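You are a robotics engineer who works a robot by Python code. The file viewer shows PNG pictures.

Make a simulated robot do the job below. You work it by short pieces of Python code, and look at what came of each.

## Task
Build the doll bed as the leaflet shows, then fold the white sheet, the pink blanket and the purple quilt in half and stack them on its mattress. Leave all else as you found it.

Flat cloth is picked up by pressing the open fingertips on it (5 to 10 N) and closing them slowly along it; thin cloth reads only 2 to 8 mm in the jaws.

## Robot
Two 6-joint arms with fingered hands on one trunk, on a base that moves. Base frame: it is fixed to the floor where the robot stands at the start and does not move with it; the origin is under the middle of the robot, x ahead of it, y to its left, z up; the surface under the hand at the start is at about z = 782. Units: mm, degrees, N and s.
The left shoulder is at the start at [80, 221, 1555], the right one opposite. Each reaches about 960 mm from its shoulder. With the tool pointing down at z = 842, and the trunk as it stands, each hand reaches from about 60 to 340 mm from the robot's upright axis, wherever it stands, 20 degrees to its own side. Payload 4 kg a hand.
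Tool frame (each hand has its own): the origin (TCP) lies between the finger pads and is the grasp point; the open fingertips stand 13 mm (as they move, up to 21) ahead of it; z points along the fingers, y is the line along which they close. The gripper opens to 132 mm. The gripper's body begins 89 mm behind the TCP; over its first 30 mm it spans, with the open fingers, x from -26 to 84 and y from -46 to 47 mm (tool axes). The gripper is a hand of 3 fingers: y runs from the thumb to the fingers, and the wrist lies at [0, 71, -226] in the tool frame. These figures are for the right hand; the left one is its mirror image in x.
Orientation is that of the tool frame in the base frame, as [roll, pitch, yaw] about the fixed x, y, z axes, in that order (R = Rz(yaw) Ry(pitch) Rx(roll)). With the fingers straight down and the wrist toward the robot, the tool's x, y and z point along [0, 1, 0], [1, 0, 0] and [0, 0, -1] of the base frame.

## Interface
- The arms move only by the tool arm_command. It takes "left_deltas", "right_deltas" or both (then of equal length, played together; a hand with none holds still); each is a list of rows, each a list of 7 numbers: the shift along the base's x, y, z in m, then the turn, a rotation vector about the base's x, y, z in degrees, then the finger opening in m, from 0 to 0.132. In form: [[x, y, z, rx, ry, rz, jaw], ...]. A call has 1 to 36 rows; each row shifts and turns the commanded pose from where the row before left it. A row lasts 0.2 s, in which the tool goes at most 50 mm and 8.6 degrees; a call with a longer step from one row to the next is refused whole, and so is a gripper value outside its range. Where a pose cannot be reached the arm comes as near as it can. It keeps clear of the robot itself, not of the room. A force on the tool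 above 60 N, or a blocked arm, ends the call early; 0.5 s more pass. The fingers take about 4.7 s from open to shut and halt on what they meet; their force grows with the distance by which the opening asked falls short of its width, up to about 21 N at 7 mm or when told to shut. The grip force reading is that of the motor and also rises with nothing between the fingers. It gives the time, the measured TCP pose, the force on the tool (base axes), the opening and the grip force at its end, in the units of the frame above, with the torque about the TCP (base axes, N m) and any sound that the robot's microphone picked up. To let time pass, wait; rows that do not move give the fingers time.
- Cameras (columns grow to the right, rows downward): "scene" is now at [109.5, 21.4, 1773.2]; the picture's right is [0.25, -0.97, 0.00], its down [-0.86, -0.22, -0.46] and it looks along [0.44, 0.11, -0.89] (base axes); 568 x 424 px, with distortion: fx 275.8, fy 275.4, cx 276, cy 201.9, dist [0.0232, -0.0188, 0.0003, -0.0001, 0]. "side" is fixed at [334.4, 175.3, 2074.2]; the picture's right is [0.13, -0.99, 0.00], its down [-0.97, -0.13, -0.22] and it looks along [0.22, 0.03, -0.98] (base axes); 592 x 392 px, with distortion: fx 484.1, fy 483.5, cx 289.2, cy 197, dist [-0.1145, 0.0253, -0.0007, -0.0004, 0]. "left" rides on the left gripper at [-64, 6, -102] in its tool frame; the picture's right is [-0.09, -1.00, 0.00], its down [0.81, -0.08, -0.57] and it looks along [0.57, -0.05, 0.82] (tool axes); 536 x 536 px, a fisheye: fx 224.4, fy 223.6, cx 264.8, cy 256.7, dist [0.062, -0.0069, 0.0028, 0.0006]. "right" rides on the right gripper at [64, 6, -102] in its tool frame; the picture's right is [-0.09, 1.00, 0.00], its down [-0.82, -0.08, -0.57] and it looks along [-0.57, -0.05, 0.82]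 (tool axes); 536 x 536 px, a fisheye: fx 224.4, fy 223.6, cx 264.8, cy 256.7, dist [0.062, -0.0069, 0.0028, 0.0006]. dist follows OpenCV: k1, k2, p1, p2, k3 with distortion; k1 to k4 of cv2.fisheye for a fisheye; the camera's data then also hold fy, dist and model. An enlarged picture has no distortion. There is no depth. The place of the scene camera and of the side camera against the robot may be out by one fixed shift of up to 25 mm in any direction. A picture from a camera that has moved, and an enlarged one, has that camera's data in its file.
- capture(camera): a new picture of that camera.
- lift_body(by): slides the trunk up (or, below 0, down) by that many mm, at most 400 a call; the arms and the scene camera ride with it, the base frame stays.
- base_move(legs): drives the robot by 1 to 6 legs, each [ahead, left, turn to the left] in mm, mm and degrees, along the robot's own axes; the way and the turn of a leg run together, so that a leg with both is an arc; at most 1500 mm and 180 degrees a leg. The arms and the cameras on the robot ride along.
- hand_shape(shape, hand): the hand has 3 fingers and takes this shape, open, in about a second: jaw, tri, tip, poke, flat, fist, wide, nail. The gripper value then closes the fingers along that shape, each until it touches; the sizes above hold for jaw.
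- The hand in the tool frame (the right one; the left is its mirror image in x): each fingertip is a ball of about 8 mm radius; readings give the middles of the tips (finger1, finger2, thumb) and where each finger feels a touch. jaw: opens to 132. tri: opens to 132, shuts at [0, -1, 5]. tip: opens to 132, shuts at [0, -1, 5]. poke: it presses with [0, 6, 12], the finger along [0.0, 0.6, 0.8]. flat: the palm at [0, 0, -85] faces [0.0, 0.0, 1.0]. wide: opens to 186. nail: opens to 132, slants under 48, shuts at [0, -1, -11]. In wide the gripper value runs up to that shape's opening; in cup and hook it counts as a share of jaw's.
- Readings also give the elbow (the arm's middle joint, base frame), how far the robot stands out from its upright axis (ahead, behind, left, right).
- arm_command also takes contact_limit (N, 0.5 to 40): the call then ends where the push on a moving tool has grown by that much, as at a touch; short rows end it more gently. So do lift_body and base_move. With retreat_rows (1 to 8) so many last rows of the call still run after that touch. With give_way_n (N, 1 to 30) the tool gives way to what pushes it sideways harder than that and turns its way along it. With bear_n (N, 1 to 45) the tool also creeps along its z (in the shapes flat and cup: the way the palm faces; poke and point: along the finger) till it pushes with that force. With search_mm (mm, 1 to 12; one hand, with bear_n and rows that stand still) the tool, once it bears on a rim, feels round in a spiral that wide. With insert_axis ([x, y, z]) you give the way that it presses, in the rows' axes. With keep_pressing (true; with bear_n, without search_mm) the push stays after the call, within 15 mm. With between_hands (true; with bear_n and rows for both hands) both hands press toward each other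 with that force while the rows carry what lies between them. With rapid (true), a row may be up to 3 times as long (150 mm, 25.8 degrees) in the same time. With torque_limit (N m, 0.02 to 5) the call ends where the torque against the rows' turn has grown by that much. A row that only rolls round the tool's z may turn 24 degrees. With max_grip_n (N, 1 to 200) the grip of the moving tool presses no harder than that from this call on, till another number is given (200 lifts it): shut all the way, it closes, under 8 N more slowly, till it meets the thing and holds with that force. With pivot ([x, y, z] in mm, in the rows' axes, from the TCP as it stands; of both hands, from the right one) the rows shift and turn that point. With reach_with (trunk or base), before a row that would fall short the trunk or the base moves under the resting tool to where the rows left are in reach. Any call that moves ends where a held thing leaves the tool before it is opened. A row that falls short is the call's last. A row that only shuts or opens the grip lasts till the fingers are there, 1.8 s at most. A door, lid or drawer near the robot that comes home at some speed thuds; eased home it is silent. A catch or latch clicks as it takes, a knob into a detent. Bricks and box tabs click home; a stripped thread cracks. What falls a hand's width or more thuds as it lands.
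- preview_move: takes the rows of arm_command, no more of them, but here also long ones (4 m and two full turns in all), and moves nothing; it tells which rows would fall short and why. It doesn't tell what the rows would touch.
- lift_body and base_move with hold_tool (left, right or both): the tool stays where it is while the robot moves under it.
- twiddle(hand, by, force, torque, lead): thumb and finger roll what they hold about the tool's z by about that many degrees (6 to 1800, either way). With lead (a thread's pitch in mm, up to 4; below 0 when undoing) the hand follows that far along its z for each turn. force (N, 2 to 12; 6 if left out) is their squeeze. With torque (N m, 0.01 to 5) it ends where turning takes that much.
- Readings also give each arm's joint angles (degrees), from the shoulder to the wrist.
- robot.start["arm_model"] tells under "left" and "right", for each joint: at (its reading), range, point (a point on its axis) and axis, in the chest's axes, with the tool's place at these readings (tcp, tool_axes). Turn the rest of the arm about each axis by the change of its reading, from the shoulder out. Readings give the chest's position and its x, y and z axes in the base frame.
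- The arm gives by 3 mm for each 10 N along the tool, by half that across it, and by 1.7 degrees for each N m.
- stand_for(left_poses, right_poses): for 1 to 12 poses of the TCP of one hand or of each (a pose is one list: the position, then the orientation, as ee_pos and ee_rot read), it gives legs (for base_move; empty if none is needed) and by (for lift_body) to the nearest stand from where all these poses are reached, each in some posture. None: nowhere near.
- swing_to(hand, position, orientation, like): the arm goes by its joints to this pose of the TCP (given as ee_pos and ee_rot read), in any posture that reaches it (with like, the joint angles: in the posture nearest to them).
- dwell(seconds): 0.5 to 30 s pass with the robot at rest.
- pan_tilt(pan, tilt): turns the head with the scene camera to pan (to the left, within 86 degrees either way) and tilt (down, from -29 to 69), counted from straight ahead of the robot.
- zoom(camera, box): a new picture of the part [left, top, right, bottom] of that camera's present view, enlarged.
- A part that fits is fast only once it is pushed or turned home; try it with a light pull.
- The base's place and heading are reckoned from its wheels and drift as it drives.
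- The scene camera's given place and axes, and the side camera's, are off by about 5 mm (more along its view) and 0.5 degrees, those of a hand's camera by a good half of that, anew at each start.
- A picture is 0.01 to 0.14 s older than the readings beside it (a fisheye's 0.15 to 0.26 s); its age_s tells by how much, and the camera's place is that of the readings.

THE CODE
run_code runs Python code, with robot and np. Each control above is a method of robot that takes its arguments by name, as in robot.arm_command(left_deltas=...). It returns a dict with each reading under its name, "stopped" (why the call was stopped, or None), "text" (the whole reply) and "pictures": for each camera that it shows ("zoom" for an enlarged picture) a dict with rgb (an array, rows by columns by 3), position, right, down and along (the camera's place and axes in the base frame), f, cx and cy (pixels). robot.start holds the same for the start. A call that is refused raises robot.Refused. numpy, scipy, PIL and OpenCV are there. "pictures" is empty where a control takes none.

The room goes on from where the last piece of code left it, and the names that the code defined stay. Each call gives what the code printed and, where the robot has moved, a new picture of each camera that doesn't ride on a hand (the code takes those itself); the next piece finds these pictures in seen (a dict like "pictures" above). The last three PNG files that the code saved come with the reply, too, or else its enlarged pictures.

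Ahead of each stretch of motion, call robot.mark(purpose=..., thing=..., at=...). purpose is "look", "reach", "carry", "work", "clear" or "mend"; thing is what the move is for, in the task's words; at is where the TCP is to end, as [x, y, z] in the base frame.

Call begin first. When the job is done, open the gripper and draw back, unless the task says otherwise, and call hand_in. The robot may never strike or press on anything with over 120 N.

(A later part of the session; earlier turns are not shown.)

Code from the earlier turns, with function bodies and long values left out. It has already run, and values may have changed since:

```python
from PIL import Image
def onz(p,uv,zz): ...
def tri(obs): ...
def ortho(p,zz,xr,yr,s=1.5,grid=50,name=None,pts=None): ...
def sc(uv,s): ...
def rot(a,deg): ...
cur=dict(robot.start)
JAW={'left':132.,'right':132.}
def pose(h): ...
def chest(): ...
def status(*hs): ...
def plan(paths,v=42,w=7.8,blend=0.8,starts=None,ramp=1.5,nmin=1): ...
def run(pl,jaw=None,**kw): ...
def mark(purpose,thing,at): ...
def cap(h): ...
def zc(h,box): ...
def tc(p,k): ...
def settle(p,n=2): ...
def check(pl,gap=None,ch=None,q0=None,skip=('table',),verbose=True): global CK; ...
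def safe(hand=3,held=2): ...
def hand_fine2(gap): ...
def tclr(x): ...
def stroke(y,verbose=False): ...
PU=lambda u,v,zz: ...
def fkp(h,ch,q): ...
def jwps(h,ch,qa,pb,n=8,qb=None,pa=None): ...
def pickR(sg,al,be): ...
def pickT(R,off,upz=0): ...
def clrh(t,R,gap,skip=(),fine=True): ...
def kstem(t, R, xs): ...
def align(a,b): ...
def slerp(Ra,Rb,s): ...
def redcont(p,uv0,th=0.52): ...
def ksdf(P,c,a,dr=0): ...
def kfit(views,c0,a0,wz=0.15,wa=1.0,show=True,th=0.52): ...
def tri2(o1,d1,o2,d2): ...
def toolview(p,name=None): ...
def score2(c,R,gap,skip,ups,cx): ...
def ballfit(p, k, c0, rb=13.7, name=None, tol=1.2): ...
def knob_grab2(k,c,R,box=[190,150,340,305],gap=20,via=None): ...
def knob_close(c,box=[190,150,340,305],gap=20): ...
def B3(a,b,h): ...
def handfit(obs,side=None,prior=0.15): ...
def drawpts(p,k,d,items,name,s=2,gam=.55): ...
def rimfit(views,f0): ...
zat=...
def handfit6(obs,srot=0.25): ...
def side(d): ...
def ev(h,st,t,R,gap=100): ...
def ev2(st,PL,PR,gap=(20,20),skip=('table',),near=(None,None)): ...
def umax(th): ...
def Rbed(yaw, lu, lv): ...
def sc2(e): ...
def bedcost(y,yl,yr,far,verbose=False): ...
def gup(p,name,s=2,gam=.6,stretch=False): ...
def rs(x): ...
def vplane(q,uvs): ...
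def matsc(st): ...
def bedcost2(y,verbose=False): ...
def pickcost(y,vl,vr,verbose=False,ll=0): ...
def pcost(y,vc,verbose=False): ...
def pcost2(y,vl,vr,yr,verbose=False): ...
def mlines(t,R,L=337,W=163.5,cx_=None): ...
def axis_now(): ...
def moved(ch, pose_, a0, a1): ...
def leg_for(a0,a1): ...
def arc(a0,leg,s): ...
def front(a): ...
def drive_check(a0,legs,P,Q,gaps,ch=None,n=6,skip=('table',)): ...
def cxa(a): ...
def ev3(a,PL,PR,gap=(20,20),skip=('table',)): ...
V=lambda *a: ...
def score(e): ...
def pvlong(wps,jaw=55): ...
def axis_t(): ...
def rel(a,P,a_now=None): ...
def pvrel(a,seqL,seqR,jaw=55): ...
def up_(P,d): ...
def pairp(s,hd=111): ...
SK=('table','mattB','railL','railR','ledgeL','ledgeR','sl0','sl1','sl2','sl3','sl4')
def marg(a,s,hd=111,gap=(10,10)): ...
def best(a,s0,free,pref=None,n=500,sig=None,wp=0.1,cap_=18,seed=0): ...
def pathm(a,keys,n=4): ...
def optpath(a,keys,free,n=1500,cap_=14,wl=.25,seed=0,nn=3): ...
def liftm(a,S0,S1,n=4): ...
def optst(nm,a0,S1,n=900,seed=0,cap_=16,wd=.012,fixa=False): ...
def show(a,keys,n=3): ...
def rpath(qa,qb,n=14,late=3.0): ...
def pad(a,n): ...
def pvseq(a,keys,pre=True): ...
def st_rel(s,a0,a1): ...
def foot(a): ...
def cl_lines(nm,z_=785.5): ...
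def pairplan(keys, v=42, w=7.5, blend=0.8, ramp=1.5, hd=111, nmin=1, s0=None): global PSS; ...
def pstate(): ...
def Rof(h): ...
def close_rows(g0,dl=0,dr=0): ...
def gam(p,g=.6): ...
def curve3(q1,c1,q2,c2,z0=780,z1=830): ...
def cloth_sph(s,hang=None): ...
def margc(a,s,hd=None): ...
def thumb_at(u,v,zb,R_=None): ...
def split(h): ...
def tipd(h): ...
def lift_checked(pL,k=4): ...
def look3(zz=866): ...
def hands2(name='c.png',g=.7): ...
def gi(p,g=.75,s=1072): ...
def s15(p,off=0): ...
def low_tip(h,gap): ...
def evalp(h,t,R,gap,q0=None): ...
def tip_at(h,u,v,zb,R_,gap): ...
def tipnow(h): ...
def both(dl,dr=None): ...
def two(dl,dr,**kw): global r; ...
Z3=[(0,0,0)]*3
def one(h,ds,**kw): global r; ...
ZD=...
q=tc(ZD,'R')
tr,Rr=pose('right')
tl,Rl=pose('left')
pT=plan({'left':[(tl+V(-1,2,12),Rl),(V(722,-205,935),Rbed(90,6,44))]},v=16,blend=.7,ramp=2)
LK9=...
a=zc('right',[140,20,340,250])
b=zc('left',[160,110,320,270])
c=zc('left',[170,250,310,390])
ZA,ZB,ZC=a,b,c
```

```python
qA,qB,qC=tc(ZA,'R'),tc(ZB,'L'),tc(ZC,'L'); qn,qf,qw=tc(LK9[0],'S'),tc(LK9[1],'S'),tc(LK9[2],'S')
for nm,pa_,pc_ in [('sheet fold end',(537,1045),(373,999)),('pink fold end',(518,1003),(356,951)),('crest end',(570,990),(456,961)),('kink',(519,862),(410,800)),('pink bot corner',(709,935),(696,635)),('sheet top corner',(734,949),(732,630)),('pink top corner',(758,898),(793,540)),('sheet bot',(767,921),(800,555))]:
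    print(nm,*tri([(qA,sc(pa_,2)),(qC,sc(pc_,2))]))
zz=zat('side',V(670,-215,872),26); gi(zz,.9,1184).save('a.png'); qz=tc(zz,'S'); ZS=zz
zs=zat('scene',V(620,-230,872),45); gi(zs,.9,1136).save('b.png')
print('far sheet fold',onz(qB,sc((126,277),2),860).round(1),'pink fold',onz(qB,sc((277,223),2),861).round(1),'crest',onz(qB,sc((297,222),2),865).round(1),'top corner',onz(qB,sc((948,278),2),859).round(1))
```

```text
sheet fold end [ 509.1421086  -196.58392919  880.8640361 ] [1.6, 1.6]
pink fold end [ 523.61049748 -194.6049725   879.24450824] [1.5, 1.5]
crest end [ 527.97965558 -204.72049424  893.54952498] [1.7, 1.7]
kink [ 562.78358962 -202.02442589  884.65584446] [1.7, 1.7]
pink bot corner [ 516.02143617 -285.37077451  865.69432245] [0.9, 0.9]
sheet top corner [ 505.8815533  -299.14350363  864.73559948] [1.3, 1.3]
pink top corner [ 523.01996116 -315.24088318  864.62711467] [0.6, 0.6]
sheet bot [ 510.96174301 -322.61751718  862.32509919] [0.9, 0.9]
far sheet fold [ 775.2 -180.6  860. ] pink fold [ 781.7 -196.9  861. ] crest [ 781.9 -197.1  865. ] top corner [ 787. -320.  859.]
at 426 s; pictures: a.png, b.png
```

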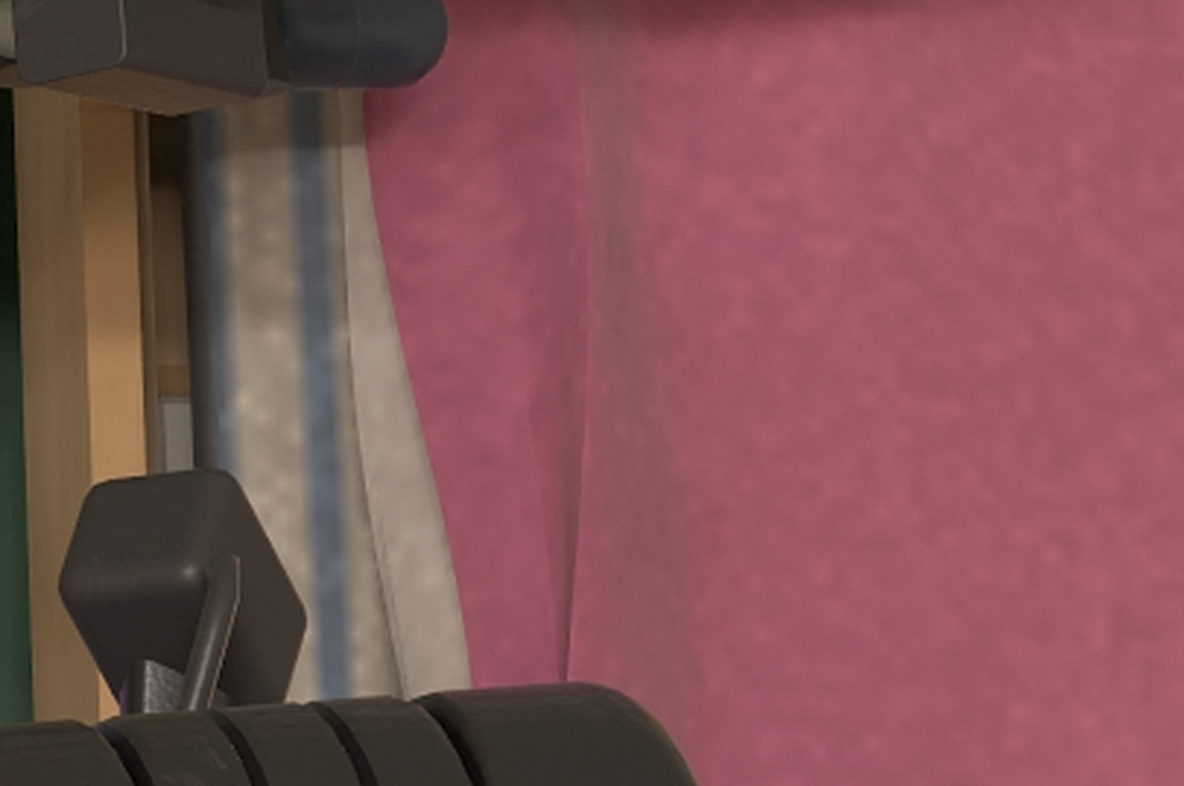

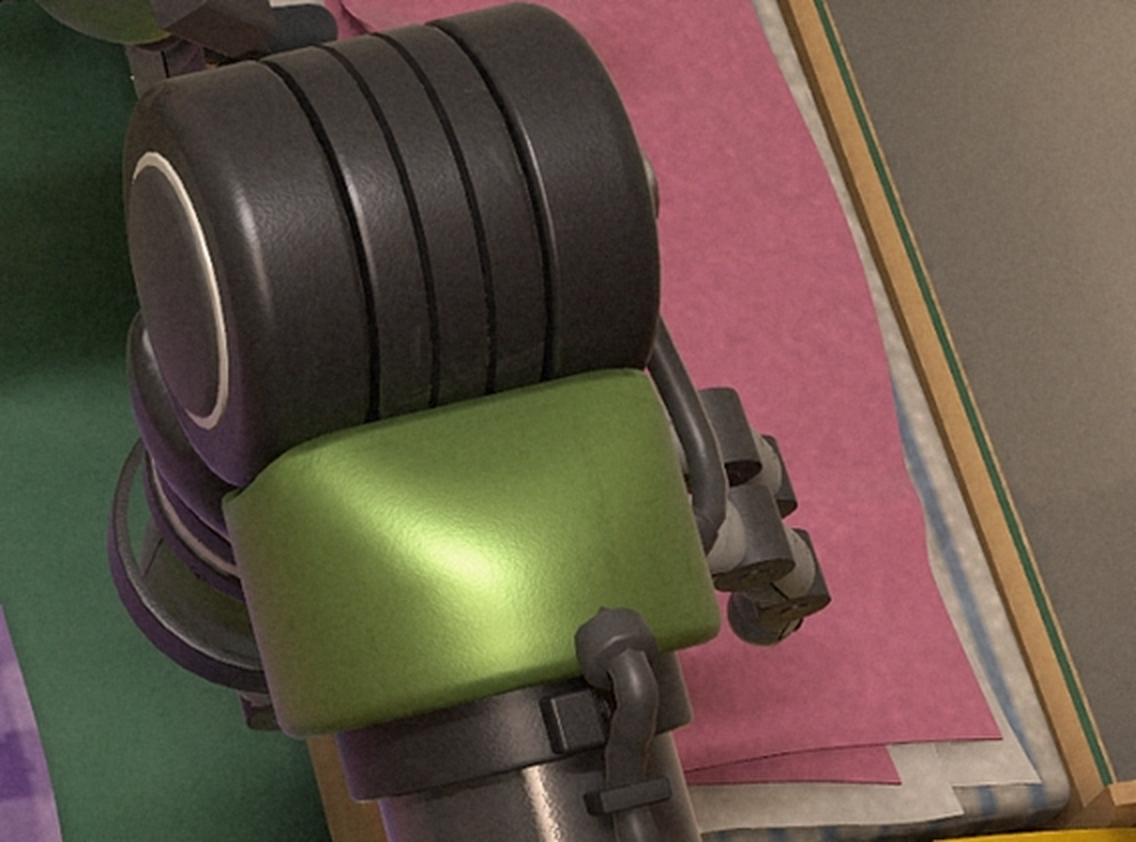

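```python
print('crest'); curve3(qz,[(580,60),(585,200),(590,320),(580,500),(565,680),(552,860)],qA,[(362,0),(385,130),(405,240),(422,350),(440,470),(455,570)],860,900)
print('fold'); curve3(qz,[(365,100),(385,270),(430,470),(470,685),(490,860)],qA,[(185,0),(235,130),(290,260),(340,390),(380,500),(400,560)],855,900)
print('valley'); curve3(qz,[(515,200),(530,400),(550,600),(560,690)],qA,[(345,215),(380,320),(415,430)],855,900)
print('crest near (v from the ends)')
for p in [(455,570),(470,660),(490,760),(505,820)]:
    print([onz(qA,sc(p,2),z_).round(1).tolist() for z_ in (878,882,886)])
print('fold near')
for p in [(400,560),(425,660),(450,750),(475,850)]:
    print([onz(qA,sc(p,2),z_).round(1).tolist() for z_ in (866,870,874)])
ch=chest()
for u_ in (580,610,640):
  for lv in (0,12):
    for lu in (0,8,15):
        e=evalp('right',V(u_,-210,878),Rbed(-90,lu,lv),36); e2=evalp('right',V(u_,-185,915),Rbed(-90,lu,lv+15),5)
        print(u_,lv,lu,'R',e and e[:4],'| lifted',e2 and e2[:3])
```

```text
crest
(362, 0) [ 691.6 -210.2  883. ] 0.6
(385, 130) [ 680.7 -210.8  880.5] 0.5
(405, 240) [ 668.3 -209.8  881.5] 1.1
(422, 350) [ 654.2 -207.6  883.5] 0.6
(440, 470) [ 637.4 -205.3  885. ] 0.1
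(455, 570) [ 621.8 -203.   886.5] 0.4
fold
(185, 0) [ 692.2 -187.6  869. ] 0.2
(235, 130) [ 678.7 -188.2  873. ] 1.0
(290, 260) [ 663.7 -189.5  878. ] 0.8
(340, 390) [ 647.6 -190.8  881.5] 1.4
(380, 500) [ 633.2 -193.1  881. ] 1.0
(400, 560) [ 624.1 -193.9  881.5] 1.1
valley
(345, 215) [ 676.3 -206.3  866.5] 0.5
(380, 320) [ 660.5 -204.8  874.5] 1.0
(415, 430) [ 644.2 -204.2  880. ] 0.4
crest near (v from the ends)
[[623.4, -207.1, 878.0], [622.6, -205.2, 882.0], [621.9, -203.3, 886.0]]
[[607.1, -205.9, 878.0], [606.8, -204.0, 882.0], [606.4, -202.1, 886.0]]
[[586.5, -205.3, 878.0], [586.7, -203.4, 882.0], [586.9, -201.5, 886.0]]
[[572.4, -205.7, 878.0], [573.0, -203.8, 882.0], [573.5, -201.9, 886.0]]
fold near
[[627.1, -200.2, 866.0], [626.3, -198.6, 870.0], [625.5, -196.9, 874.0]]
[[608.6, -200.1, 866.0], [608.3, -198.4, 870.0], [607.9, -196.8, 874.0]]
[[589.5, -200.6, 866.0], [589.6, -198.9, 870.0], [589.7, -197.3, 874.0]]
[[565.0, -200.5, 866.0], [565.6, -198.8, 870.0], [566.3, -197.2, 874.0]]
580 0 0 R (10, 4, (93.2, 'rwall13'), (68.4, 'foot20')) | lifted (9, 4, (116.4, 'shelf12'))
580 0 8 R (14, 4, (87.0, 'rdoor13'), (63.7, 'foot20')) | lifted (14, 4, (140.3, 'shelf12'))
580 0 15 R (18, 4, (73.6, 'rdoor13'), (55.1, 'kNL0')) | lifted (19, 4, (150.7, 'rdoor13'))
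580 12 0 R (13, 4, (130.1, 'kNL9'), (70.0, 'foot20')) | lifted (12, 4, (86.7, 'shelf12'))
580 12 8 R (18, 4, (126.8, 'rdoor13'), (59.7, 'kNL29')) | lifted (17, 4, (115.4, 'shelf12'))
580 12 15 R (22, 4, (115.5, 'rdoor13'), (48.3, 'kNL0')) | lifted (22, 4, (141.1, 'shelf12'))
610 0 0 R (12, 4, (93.3, 'rwall13'), (98.1, 'foot20')) | lifted (11, 4, (96.6, 'shelf12'))
610 0 8 R (16, 4, (93.5, 'rwall13'), (85.4, 'kNL29')) | lifted (16, 4, (117.6, 'shelf12'))
610 0 15 R (20, 4, (88.8, 'rdoor11'), (72.1, 'kNL29')) | lifted (21, 4, (138.4, 'shelf12'))
610 12 0 R (15, 4, (126.0, 'shelf12'), (92.0, 'kNL29')) | lifted (13, 4, (61.2, 'shelf12'))
610 12 8 R (19, 4, (128.9, 'kNL9'), (75.7, 'kNL29')) | lifted (18, 4, (88.2, 'shelf12'))
610 12 15 R (24, 4, (127.3, 'rdoor13'), (61.4, 'kNL29')) | lifted (23, 4, (113.2, 'shelf12'))
640 0 0 R (15, 4, (93.3, 'rwall13'), (106.9, 'pillowB6')) | lifted (13, 4, (81.0, 'shelf12'))
640 0 8 R (18, 4, (93.5, 'rwall13'), (105.6, 'kNL29')) | lifted (17, 4, (97.7, 'shelf12'))
640 0 15 R (22, 4, (93.8, 'rwall13'), (90.7, 'kNL29')) | lifted (22, 4, (116.0, 'shelf12'))
640 12 0 R (17, 4, (113.8, 'shelf12'), (106.1, 'pillowB6')) | lifted (15, 4, (38.7, 'shelf12'))
640 12 8 R (21, 4, (127.3, 'shelf12'), (97.6, 'kNL29')) | lifted (20, 4, (62.6, 'shelf12'))
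640 12 15 R (25, 4, (126.0, 'kNL9'), (82.1, 'kNL29')) | lifted (24, 4, (86.3, 'shelf12'))
at 426 s; pictures: none, as the robot has not moved
```

```python
SP=V(560.8,36.5,789,-1.3,0,-0.3,0,0.3)
HL,HR=pairp(SP+V(-25,0,42,0,0,0,0,0),106.5); print(HL[0],HR[0])
RP=Rbed(-90,5,8); G_=38
tr,Rr=pose('right')
pl_=plan({'left':[(V(700,-110,922),Rbed(91,6,48)),(V(680,-55,912),Rbed(92,6,46)),(V(645,20,880),Rbed(88,6,22)),(HL[0]+V(0,0,18),HL[1])]},v=36,w=7,blend=.9,ramp=2)
tgt=tip_at('right',646,-196,892,RP,G_)
pr_=plan({'right':[(V(560,-200,948),Rbed(-90,5,30)),(V(625,-216,925),Rbed(-90,5,12)),tgt]},v=20,w=5.5,blend=.9,ramp=2.5)
n=max(len(pl_['left']),len(pr_['right'])+2); print(len(pl_['left']),len(pr_['right']))
pT={'left':pl_['left']+[pl_['left'][-1]]*(n-len(pl_['left'])),'right':[(tr,Rr)]*(n-len(pr_['right']))+pr_['right']}
check(pT,gap={'left':76,'right':50},skip=SK); print(safe(),tgt[0])
```

```text
[642.27163757  34.04192205 838.99989034] [429.32836243  38.95807795 838.99989034]
14 10
left 14 rows; joint margin (20, 8, 1) arm (20.3, 'shelf13', 0) hand (43.7, 'shelf8', 0) held (999,) dq 8 q end [ -3.  -0.  95.  36. -78. 112.]
right 14 rows; joint margin (8, 0, 4) arm (111.8, 'rwall13', 13) hand (28.4, 'kNL25', 0) held (999,) dq 5 q end [  -9.   20.   78.   33. -101.   80.]
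  arm to arm (44, 0, 43, 20)
True [ 645.60779916 -222.11334208  908.19692282]
at 426 s; pictures: none, as the robot has not moved
```

```python
mark('reach','pink blanket: its middle crest',tgt[0])
r=run(settle(pT,2),jaw={'left':76,'right':G_}); status('left','right'); print(tipnow('right'))
a=zc('right',[170,150,370,350]); gi(a).save('a.png'); ZA=a
HK=hands2('b.png'); zz=zat('side',V(650,-250,865),100); ortho(tc(zz,'S'),866,(460,860),(-380,-130),s=2.6,grid=25,name='c.png')
```

```text
["left joints allow a turn about the tool's z of: [60.0, -50.0]", "right joints allow a turn about the tool's z of: [90.0, -30.0]", 'stops so far: 1']
t 429.1 stopped None
left [641.9  34.7 857.6] yaw 88.7 zax [ 0.002  0.002 -1.   ] F [0.4 0.2 0.1] gap 76.0 grip 0.1 q [ -4.  -1.  96.  36. -78. 112.]
right [ 645.9 -221.7  908. ] yaw -90.0 zax [ 0.09  -0.143 -0.986] F [0.4 0.3 0.1] gap 38.4 grip 0.1 q [  -9.   19.   80.   32. -101.   80.]
[[ 645.6 -195.3  892.3]]
at 429 s; pictures: scene, side, a.png, b.png, c.png
```

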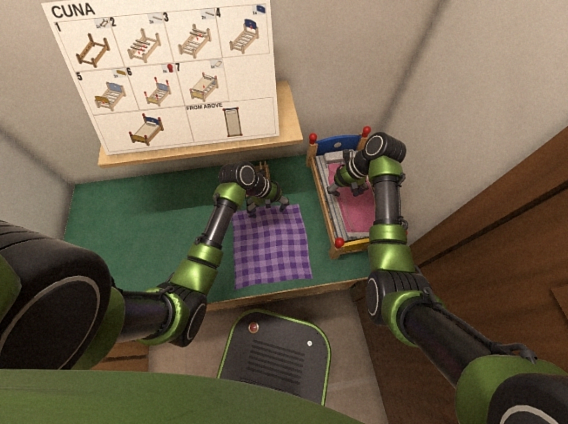

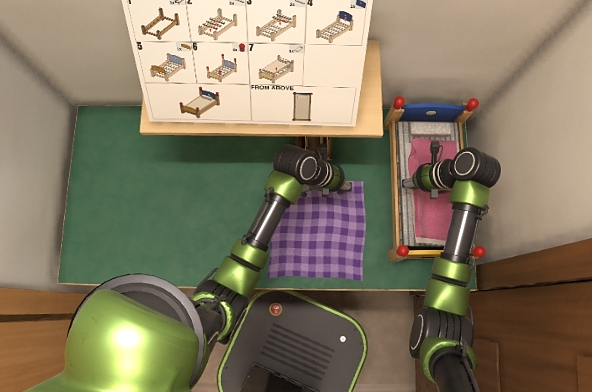

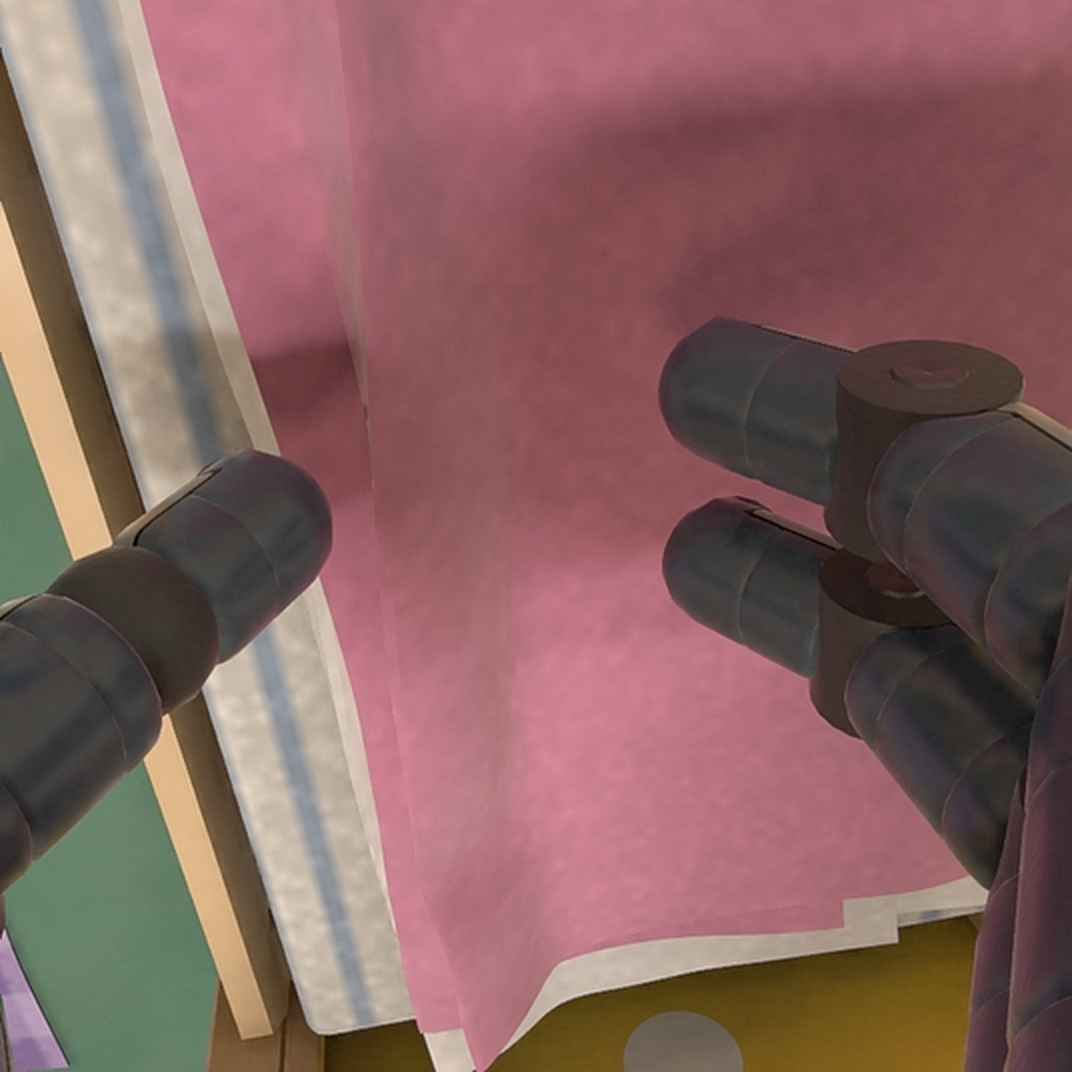

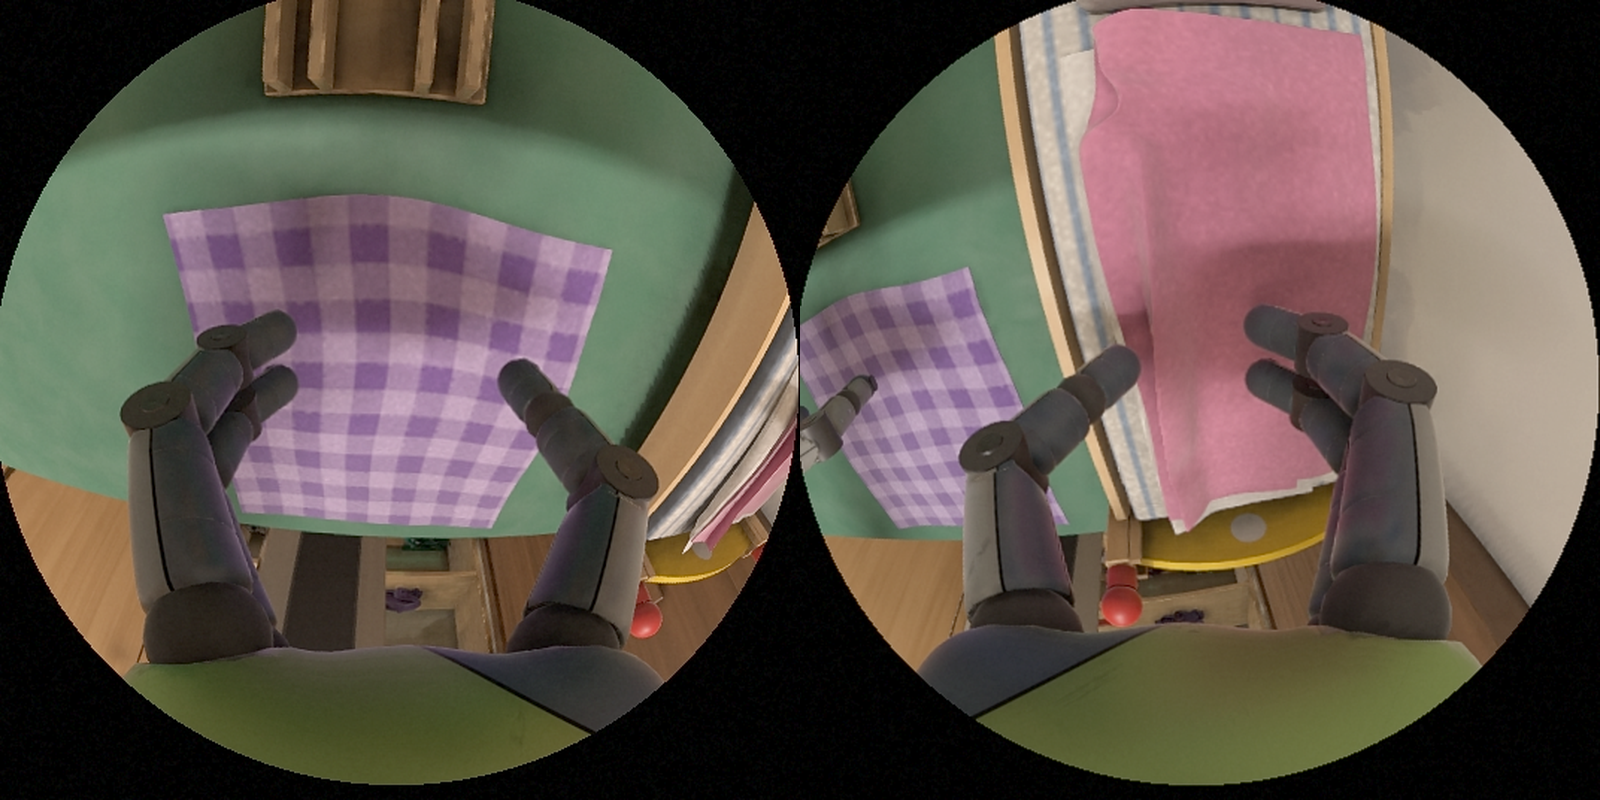

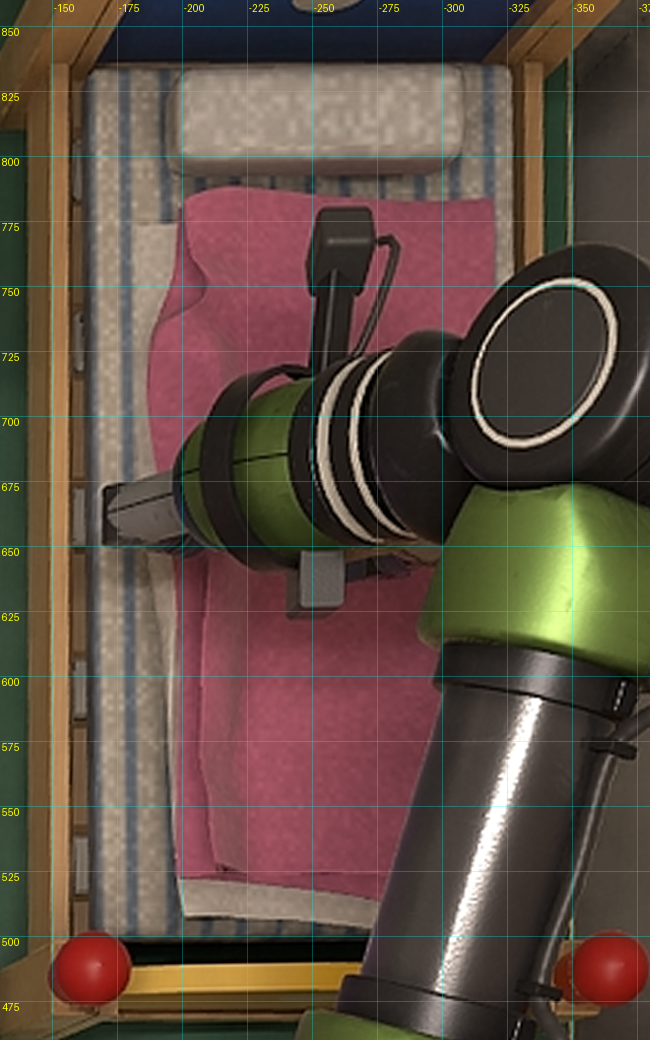

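```python
qN=tc(ZA,'R')
print('crest'); curve3(qN,[(335,0),(352,200),(365,400),(375,500),(392,680),(412,850),(440,960)],qA,[(385,130),(405,240),(422,350),(440,470),(455,570),(470,660),(490,760)],860,900)
print('fold'); curve3(qN,[(145,0),(195,200),(245,350),(280,450),(320,580),(365,760),(400,950)],qA,[(235,130),(290,260),(340,390),(380,500),(400,560),(425,660),(450,750)],855,900)
print('valley'); curve3(qN,[(290,0),(322,200),(355,370),(368,430)],qA,[(345,215),(380,320),(415,430)],855,900)
gi(zc('left',[400,150,536,400]),.75,1072).save('a.png')
```

```text
crest
(385, 130) [ 680.1 -210.3  881.5] 0.2
(405, 240) [ 667.8 -209.3  882.5] 1.0
(422, 350) [ 654.2 -207.6  883.5] 0.8
(440, 470) [ 638.2 -206.7  882. ] 0.6
(455, 570) [ 622.7 -205.5  881.5] 0.5
(470, 660) [ 606.9 -204.5  881. ] 0.5
(490, 760) [ 586.7 -203.4  882. ] 0.2
fold
(235, 130) [ 681.3 -190.   868. ] 0.9
(290, 260) [ 666.3 -191.7  872. ] 0.9
(340, 390) [ 650.2 -193.7  874. ] 0.7
(380, 500) [ 634.7 -195.5  875. ] 0.6
(400, 560) [ 625.2 -196.3  875.5] 0.5
(425, 660) [ 607.9 -196.6  874.5] 0.7
(450, 750) [ 589.7 -197.1  874.5] 0.6
valley
(345, 215) [ 675.8 -205.9  867.5] 0.5
(380, 320) [ 661.9 -206.4  871. ] 0.6
(415, 430) [ 646.2 -207.1  874. ] 0.4
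at 429 s; pictures: a.png
```

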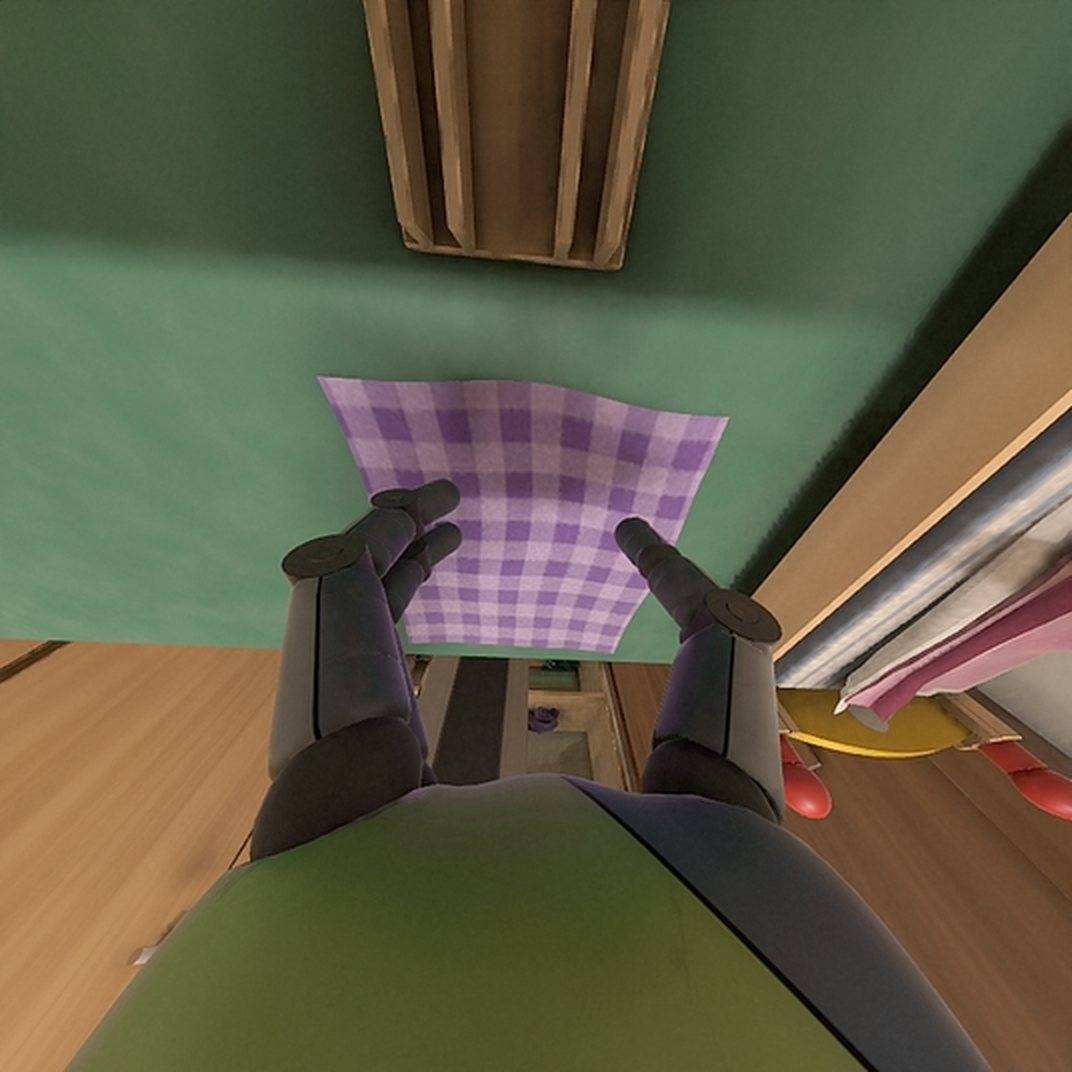

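```python
RP=Rbed(-90,3,1)
W_=[tip_at('right',657,-197,884,RP,G_),tip_at('right',658,-198.5,865.5,RP,G_)]
pT=plan({'right':W_},v=7,w=4,blend=.7,ramp=2)
check(pT,gap=G_,skip=SK); print(safe(),len(pT['right']))
if safe():
    r=run(settle(pT,3)); status('right'); print(tipnow('right'))
    t,R=pose('right'); print((np.array(cur['right_fingertips'])@R.T+t).round(1))
    a=zc('right',[190,160,370,340]); gi(a).save('a.png'); ZA2=a
    gi(zc('left',[420,230,536,400]),.75,1072).save('b.png')
```

```text
right 7 rows; joint margin (14, 0, 4) arm (81.8, 'rwall13', 6) hand (102.4, 'pillowB6', 6) held (999,) dq 4 q end [ -6.  25.  64.  38. -98.  75.]
  arm to arm (126, 0, 41, 41)
True 7
["right joints allow a turn about the tool's z of: [90.0, -40.0]", 'stops so far: 1']
t 431.2 stopped None
right [ 657.9 -226.   879.1] yaw -89.9 zax [ 0.054 -0.017 -0.998] F [0.2 0.7 0.8] gap 38.4 grip 0.1 q [ -6.  24.  66.  38. -99.  75.]
[[ 657.4 -198.8  866.8]]
[[ 670.7 -253.   874.4]
 [ 645.9 -253.6  872.7]
 [ 657.4 -198.8  874.8]]
at 431 s; pictures: scene, side, a.png, b.png
```

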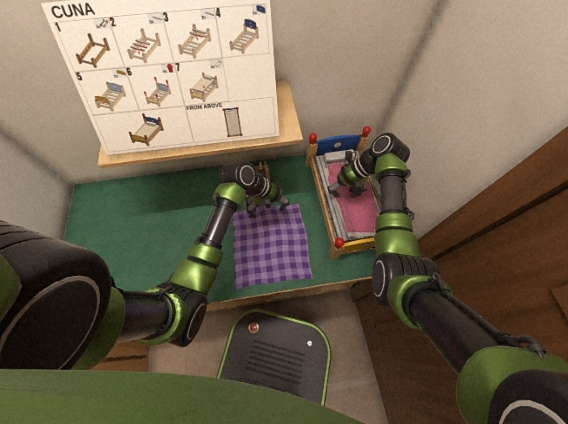

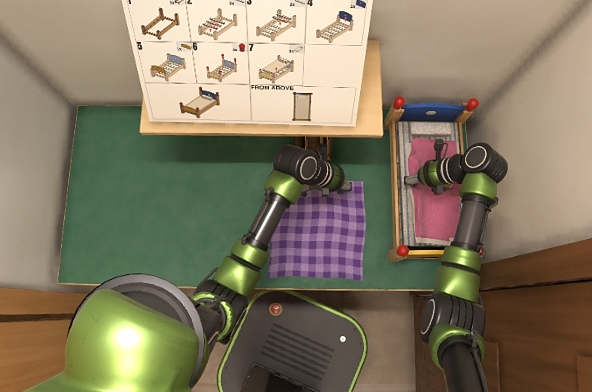

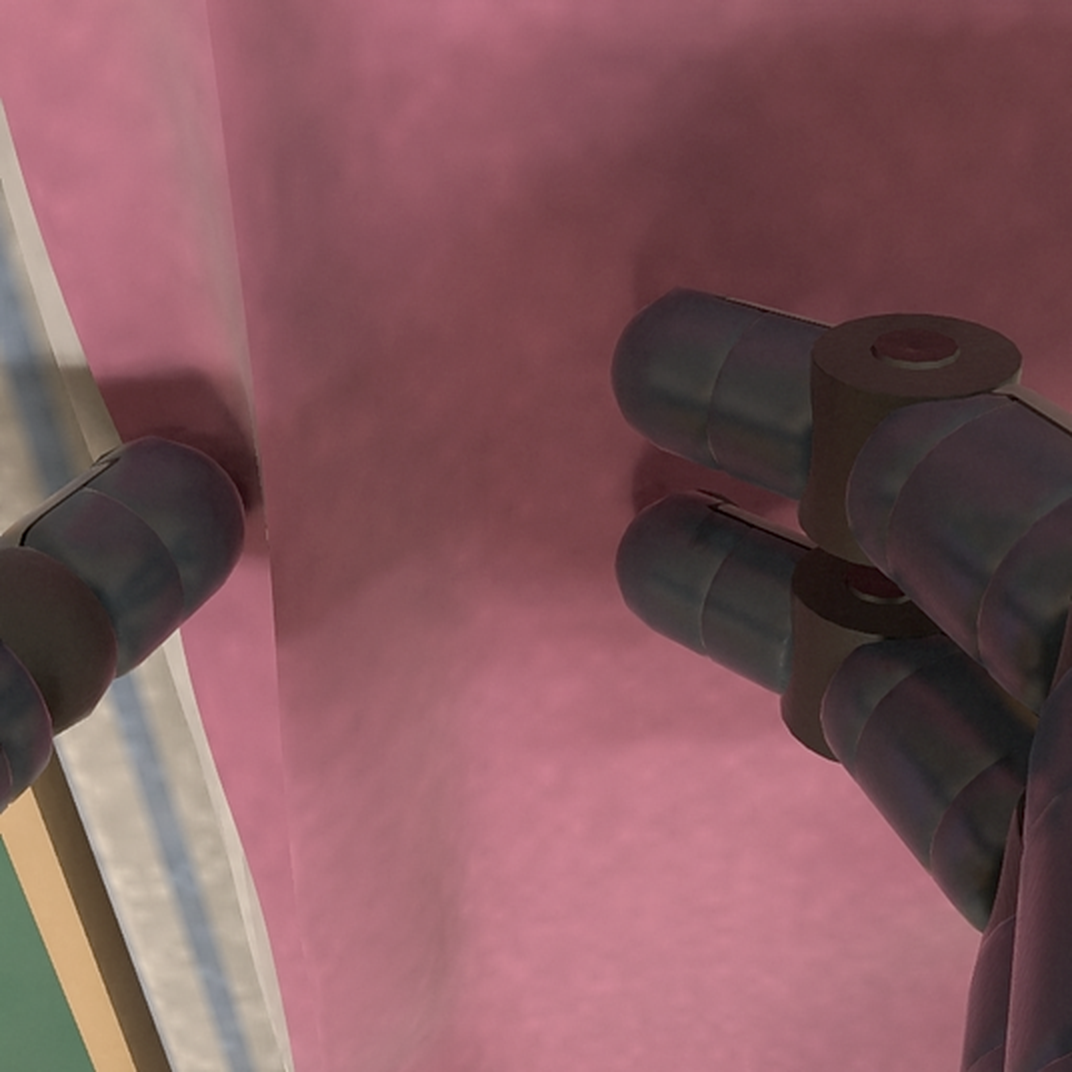

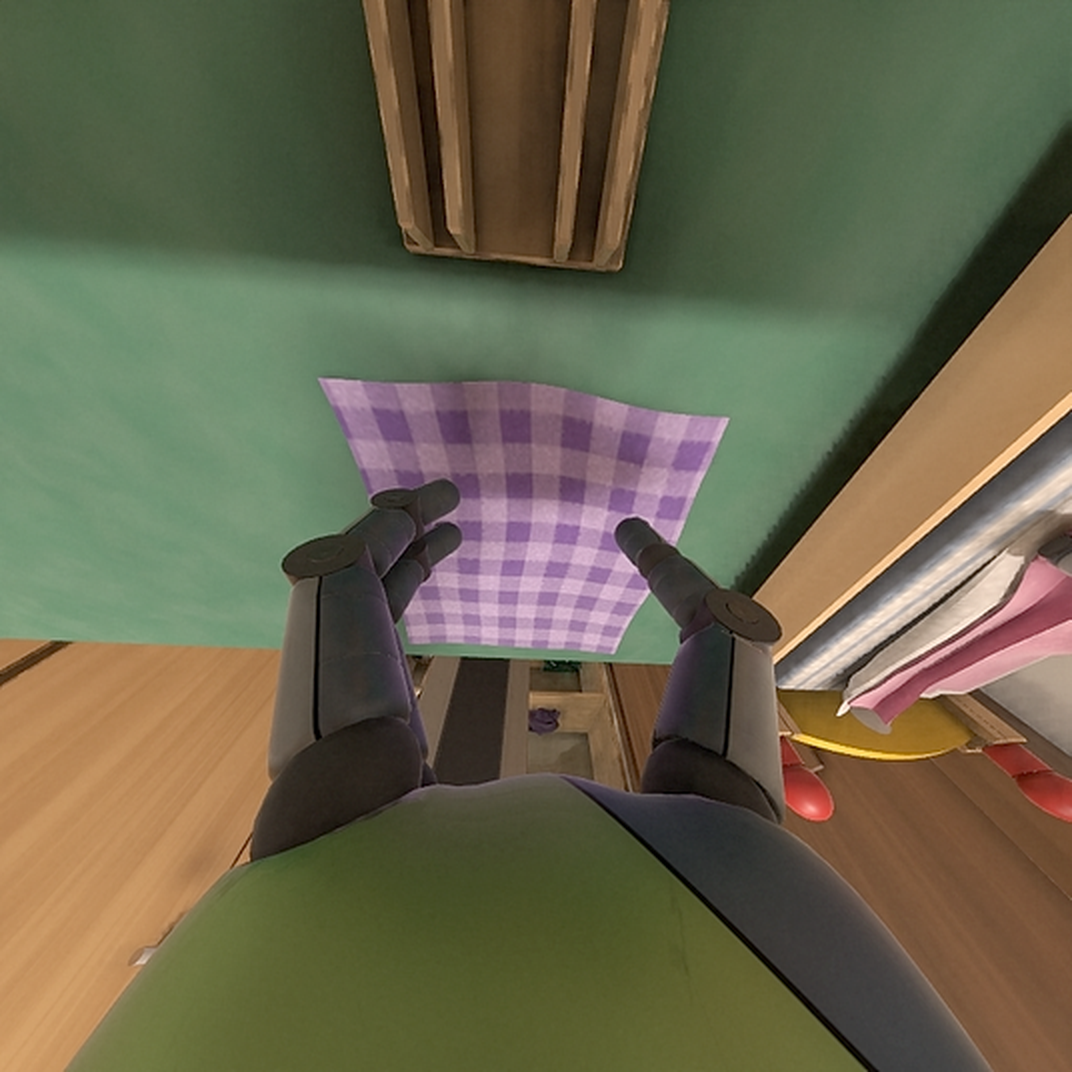

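```python
mark('work','pink blanket: pinch its middle crest',V(658,-209,879))
JAW['right']=0
one('right',[(0,2.6,-.3),(0,2.8,-.2),(0,2.8,0),(0,2.8,0),(0,2.8,0),(0,2.6,0),(0,.8,0)]+Z3)
status('right'); print(tipd('right'))
a=zc('right',[190,160,370,340]); gi(a).save('a.png'); ZA3=a
hands2('b.png');
```

```text
None [[658.4, -201.5, 866.8]]
['right_mean force: [0.68, -0.87, 3.33]']
t 433.8 stopped None
right [ 658.2 -208.2  878.8] yaw -89.9 zax [ 0.054 -0.017 -0.998] F [ 0.7 -0.4  2.7] gap 0.0 grip 21.4 q [ -8.  24.  67.  39. -98.  77.]
([[11.8, 4.3, 5.3], [-12.1, 2.9, 6.5], [0.0, -6.8, 3.9]], array([16.3, 15.7]))
at 434 s; pictures: scene, side, a.png, b.png
```

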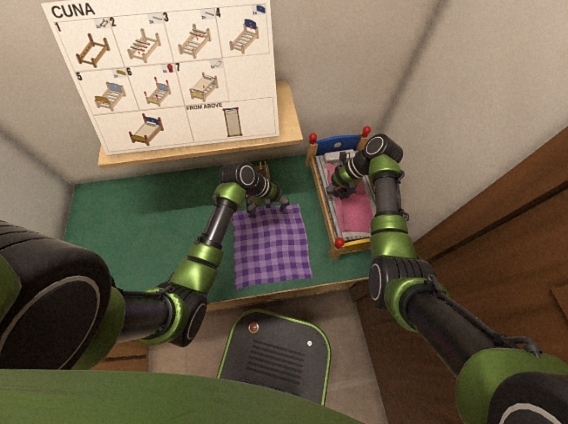

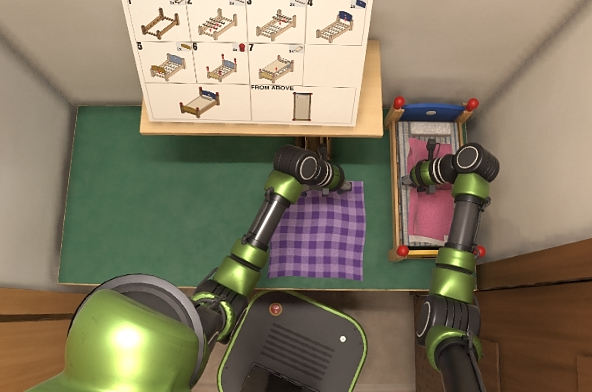

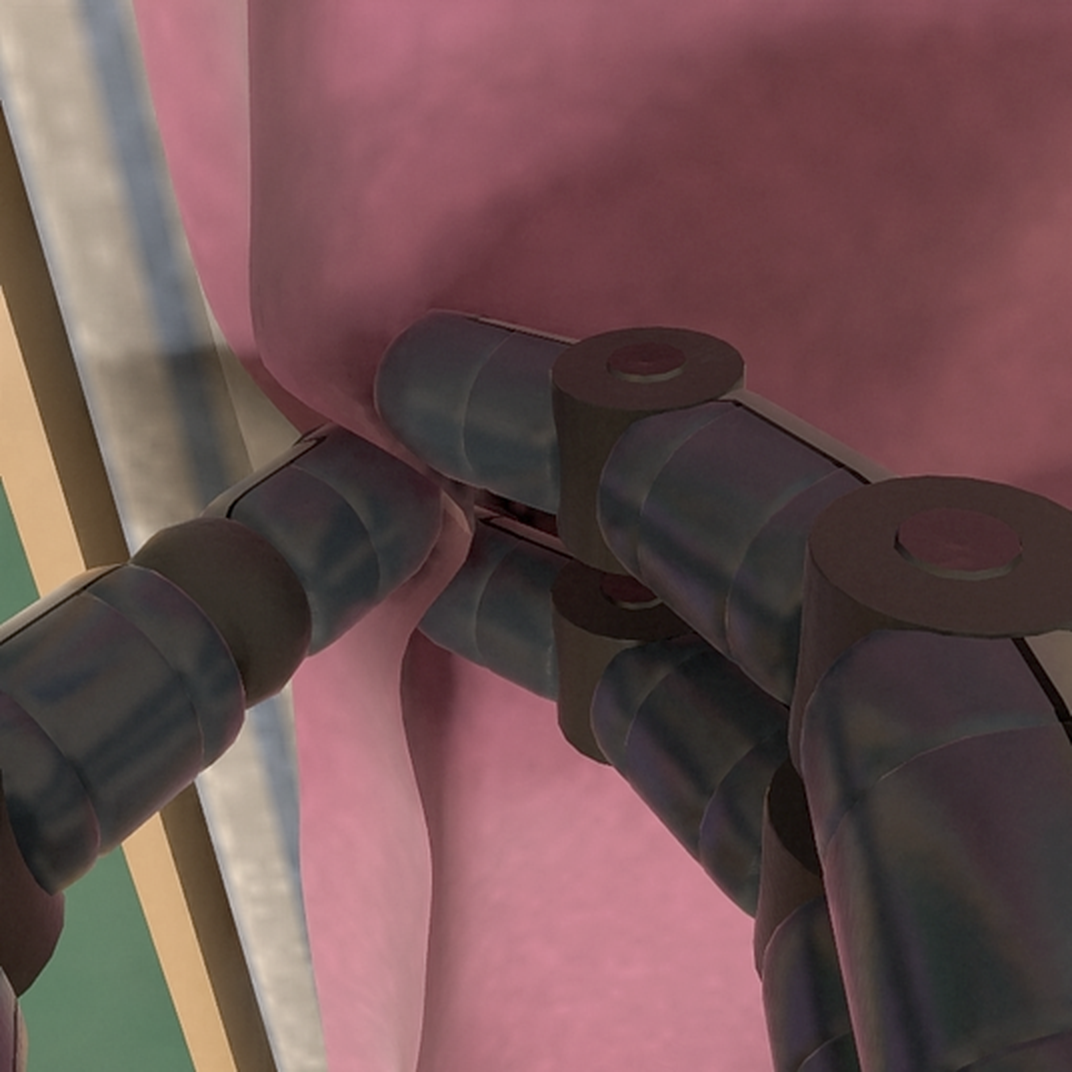

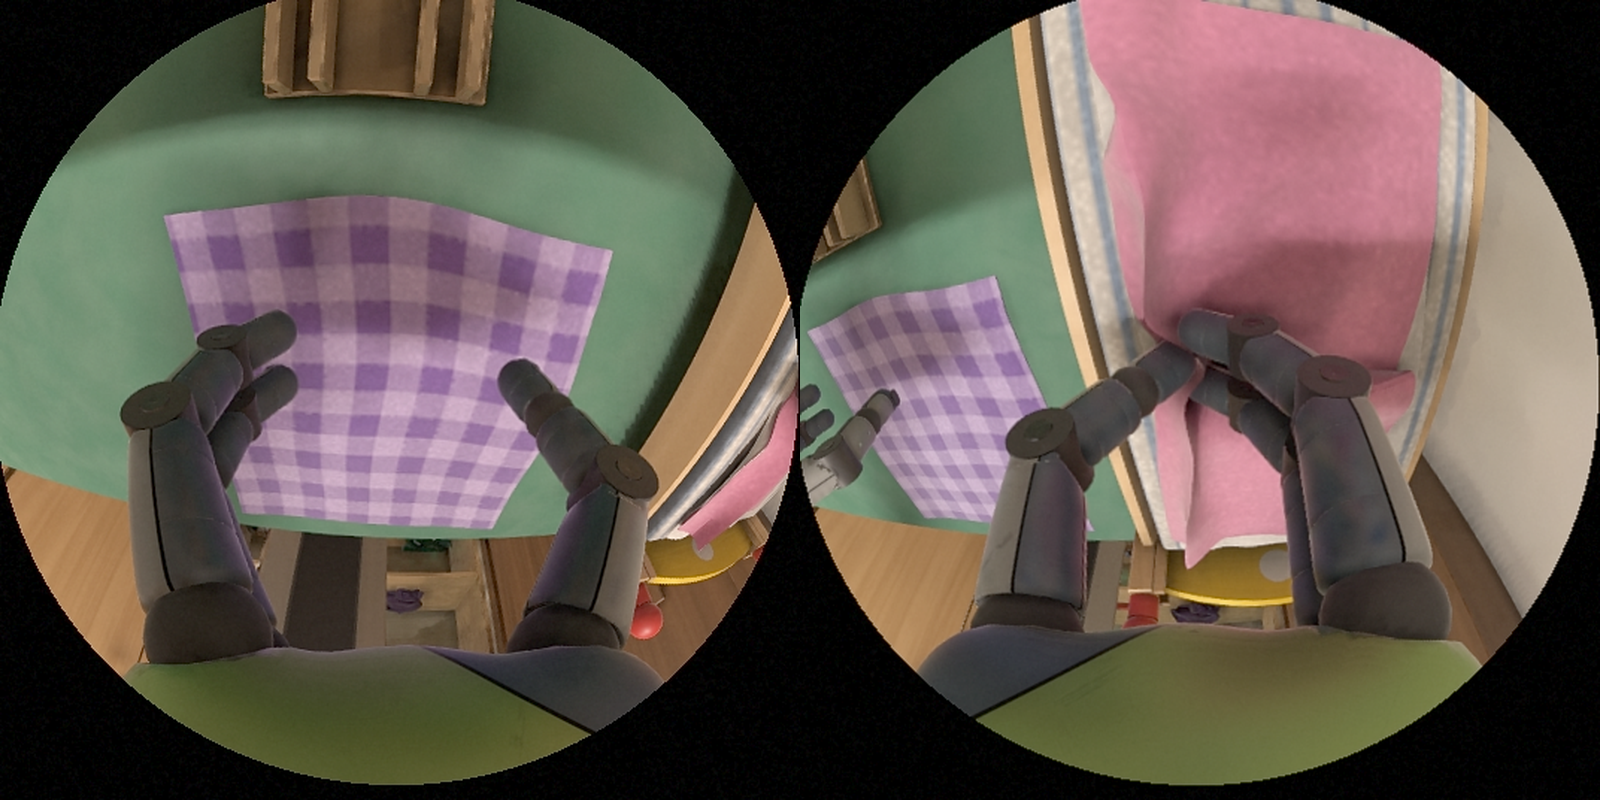

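```python
zz=zat('side',V(650,-250,865),100); o1=ortho(tc(zz,'S'),864,(460,860),(-380,-130),s=2.6,grid=25)
zs=zat('scene',V(650,-250,865),60); o2=ortho(tc(zs,'C'),864,(460,860),(-380,-130),s=2.6,grid=25)
pr=cap('right'); o3=ortho(tc(pr,'R'),862,(460,860),(-380,-130),s=2.6,grid=25)
W=Image.new('RGB',(o1.width*3,o1.height)); [W.paste(o,(i*o1.width,0)) for i,o in enumerate((o1,o2,o3))]; W.save('a.png')
gi(pr).save('b.png')
```

```text
at 434 s; pictures: a.png, b.png
```

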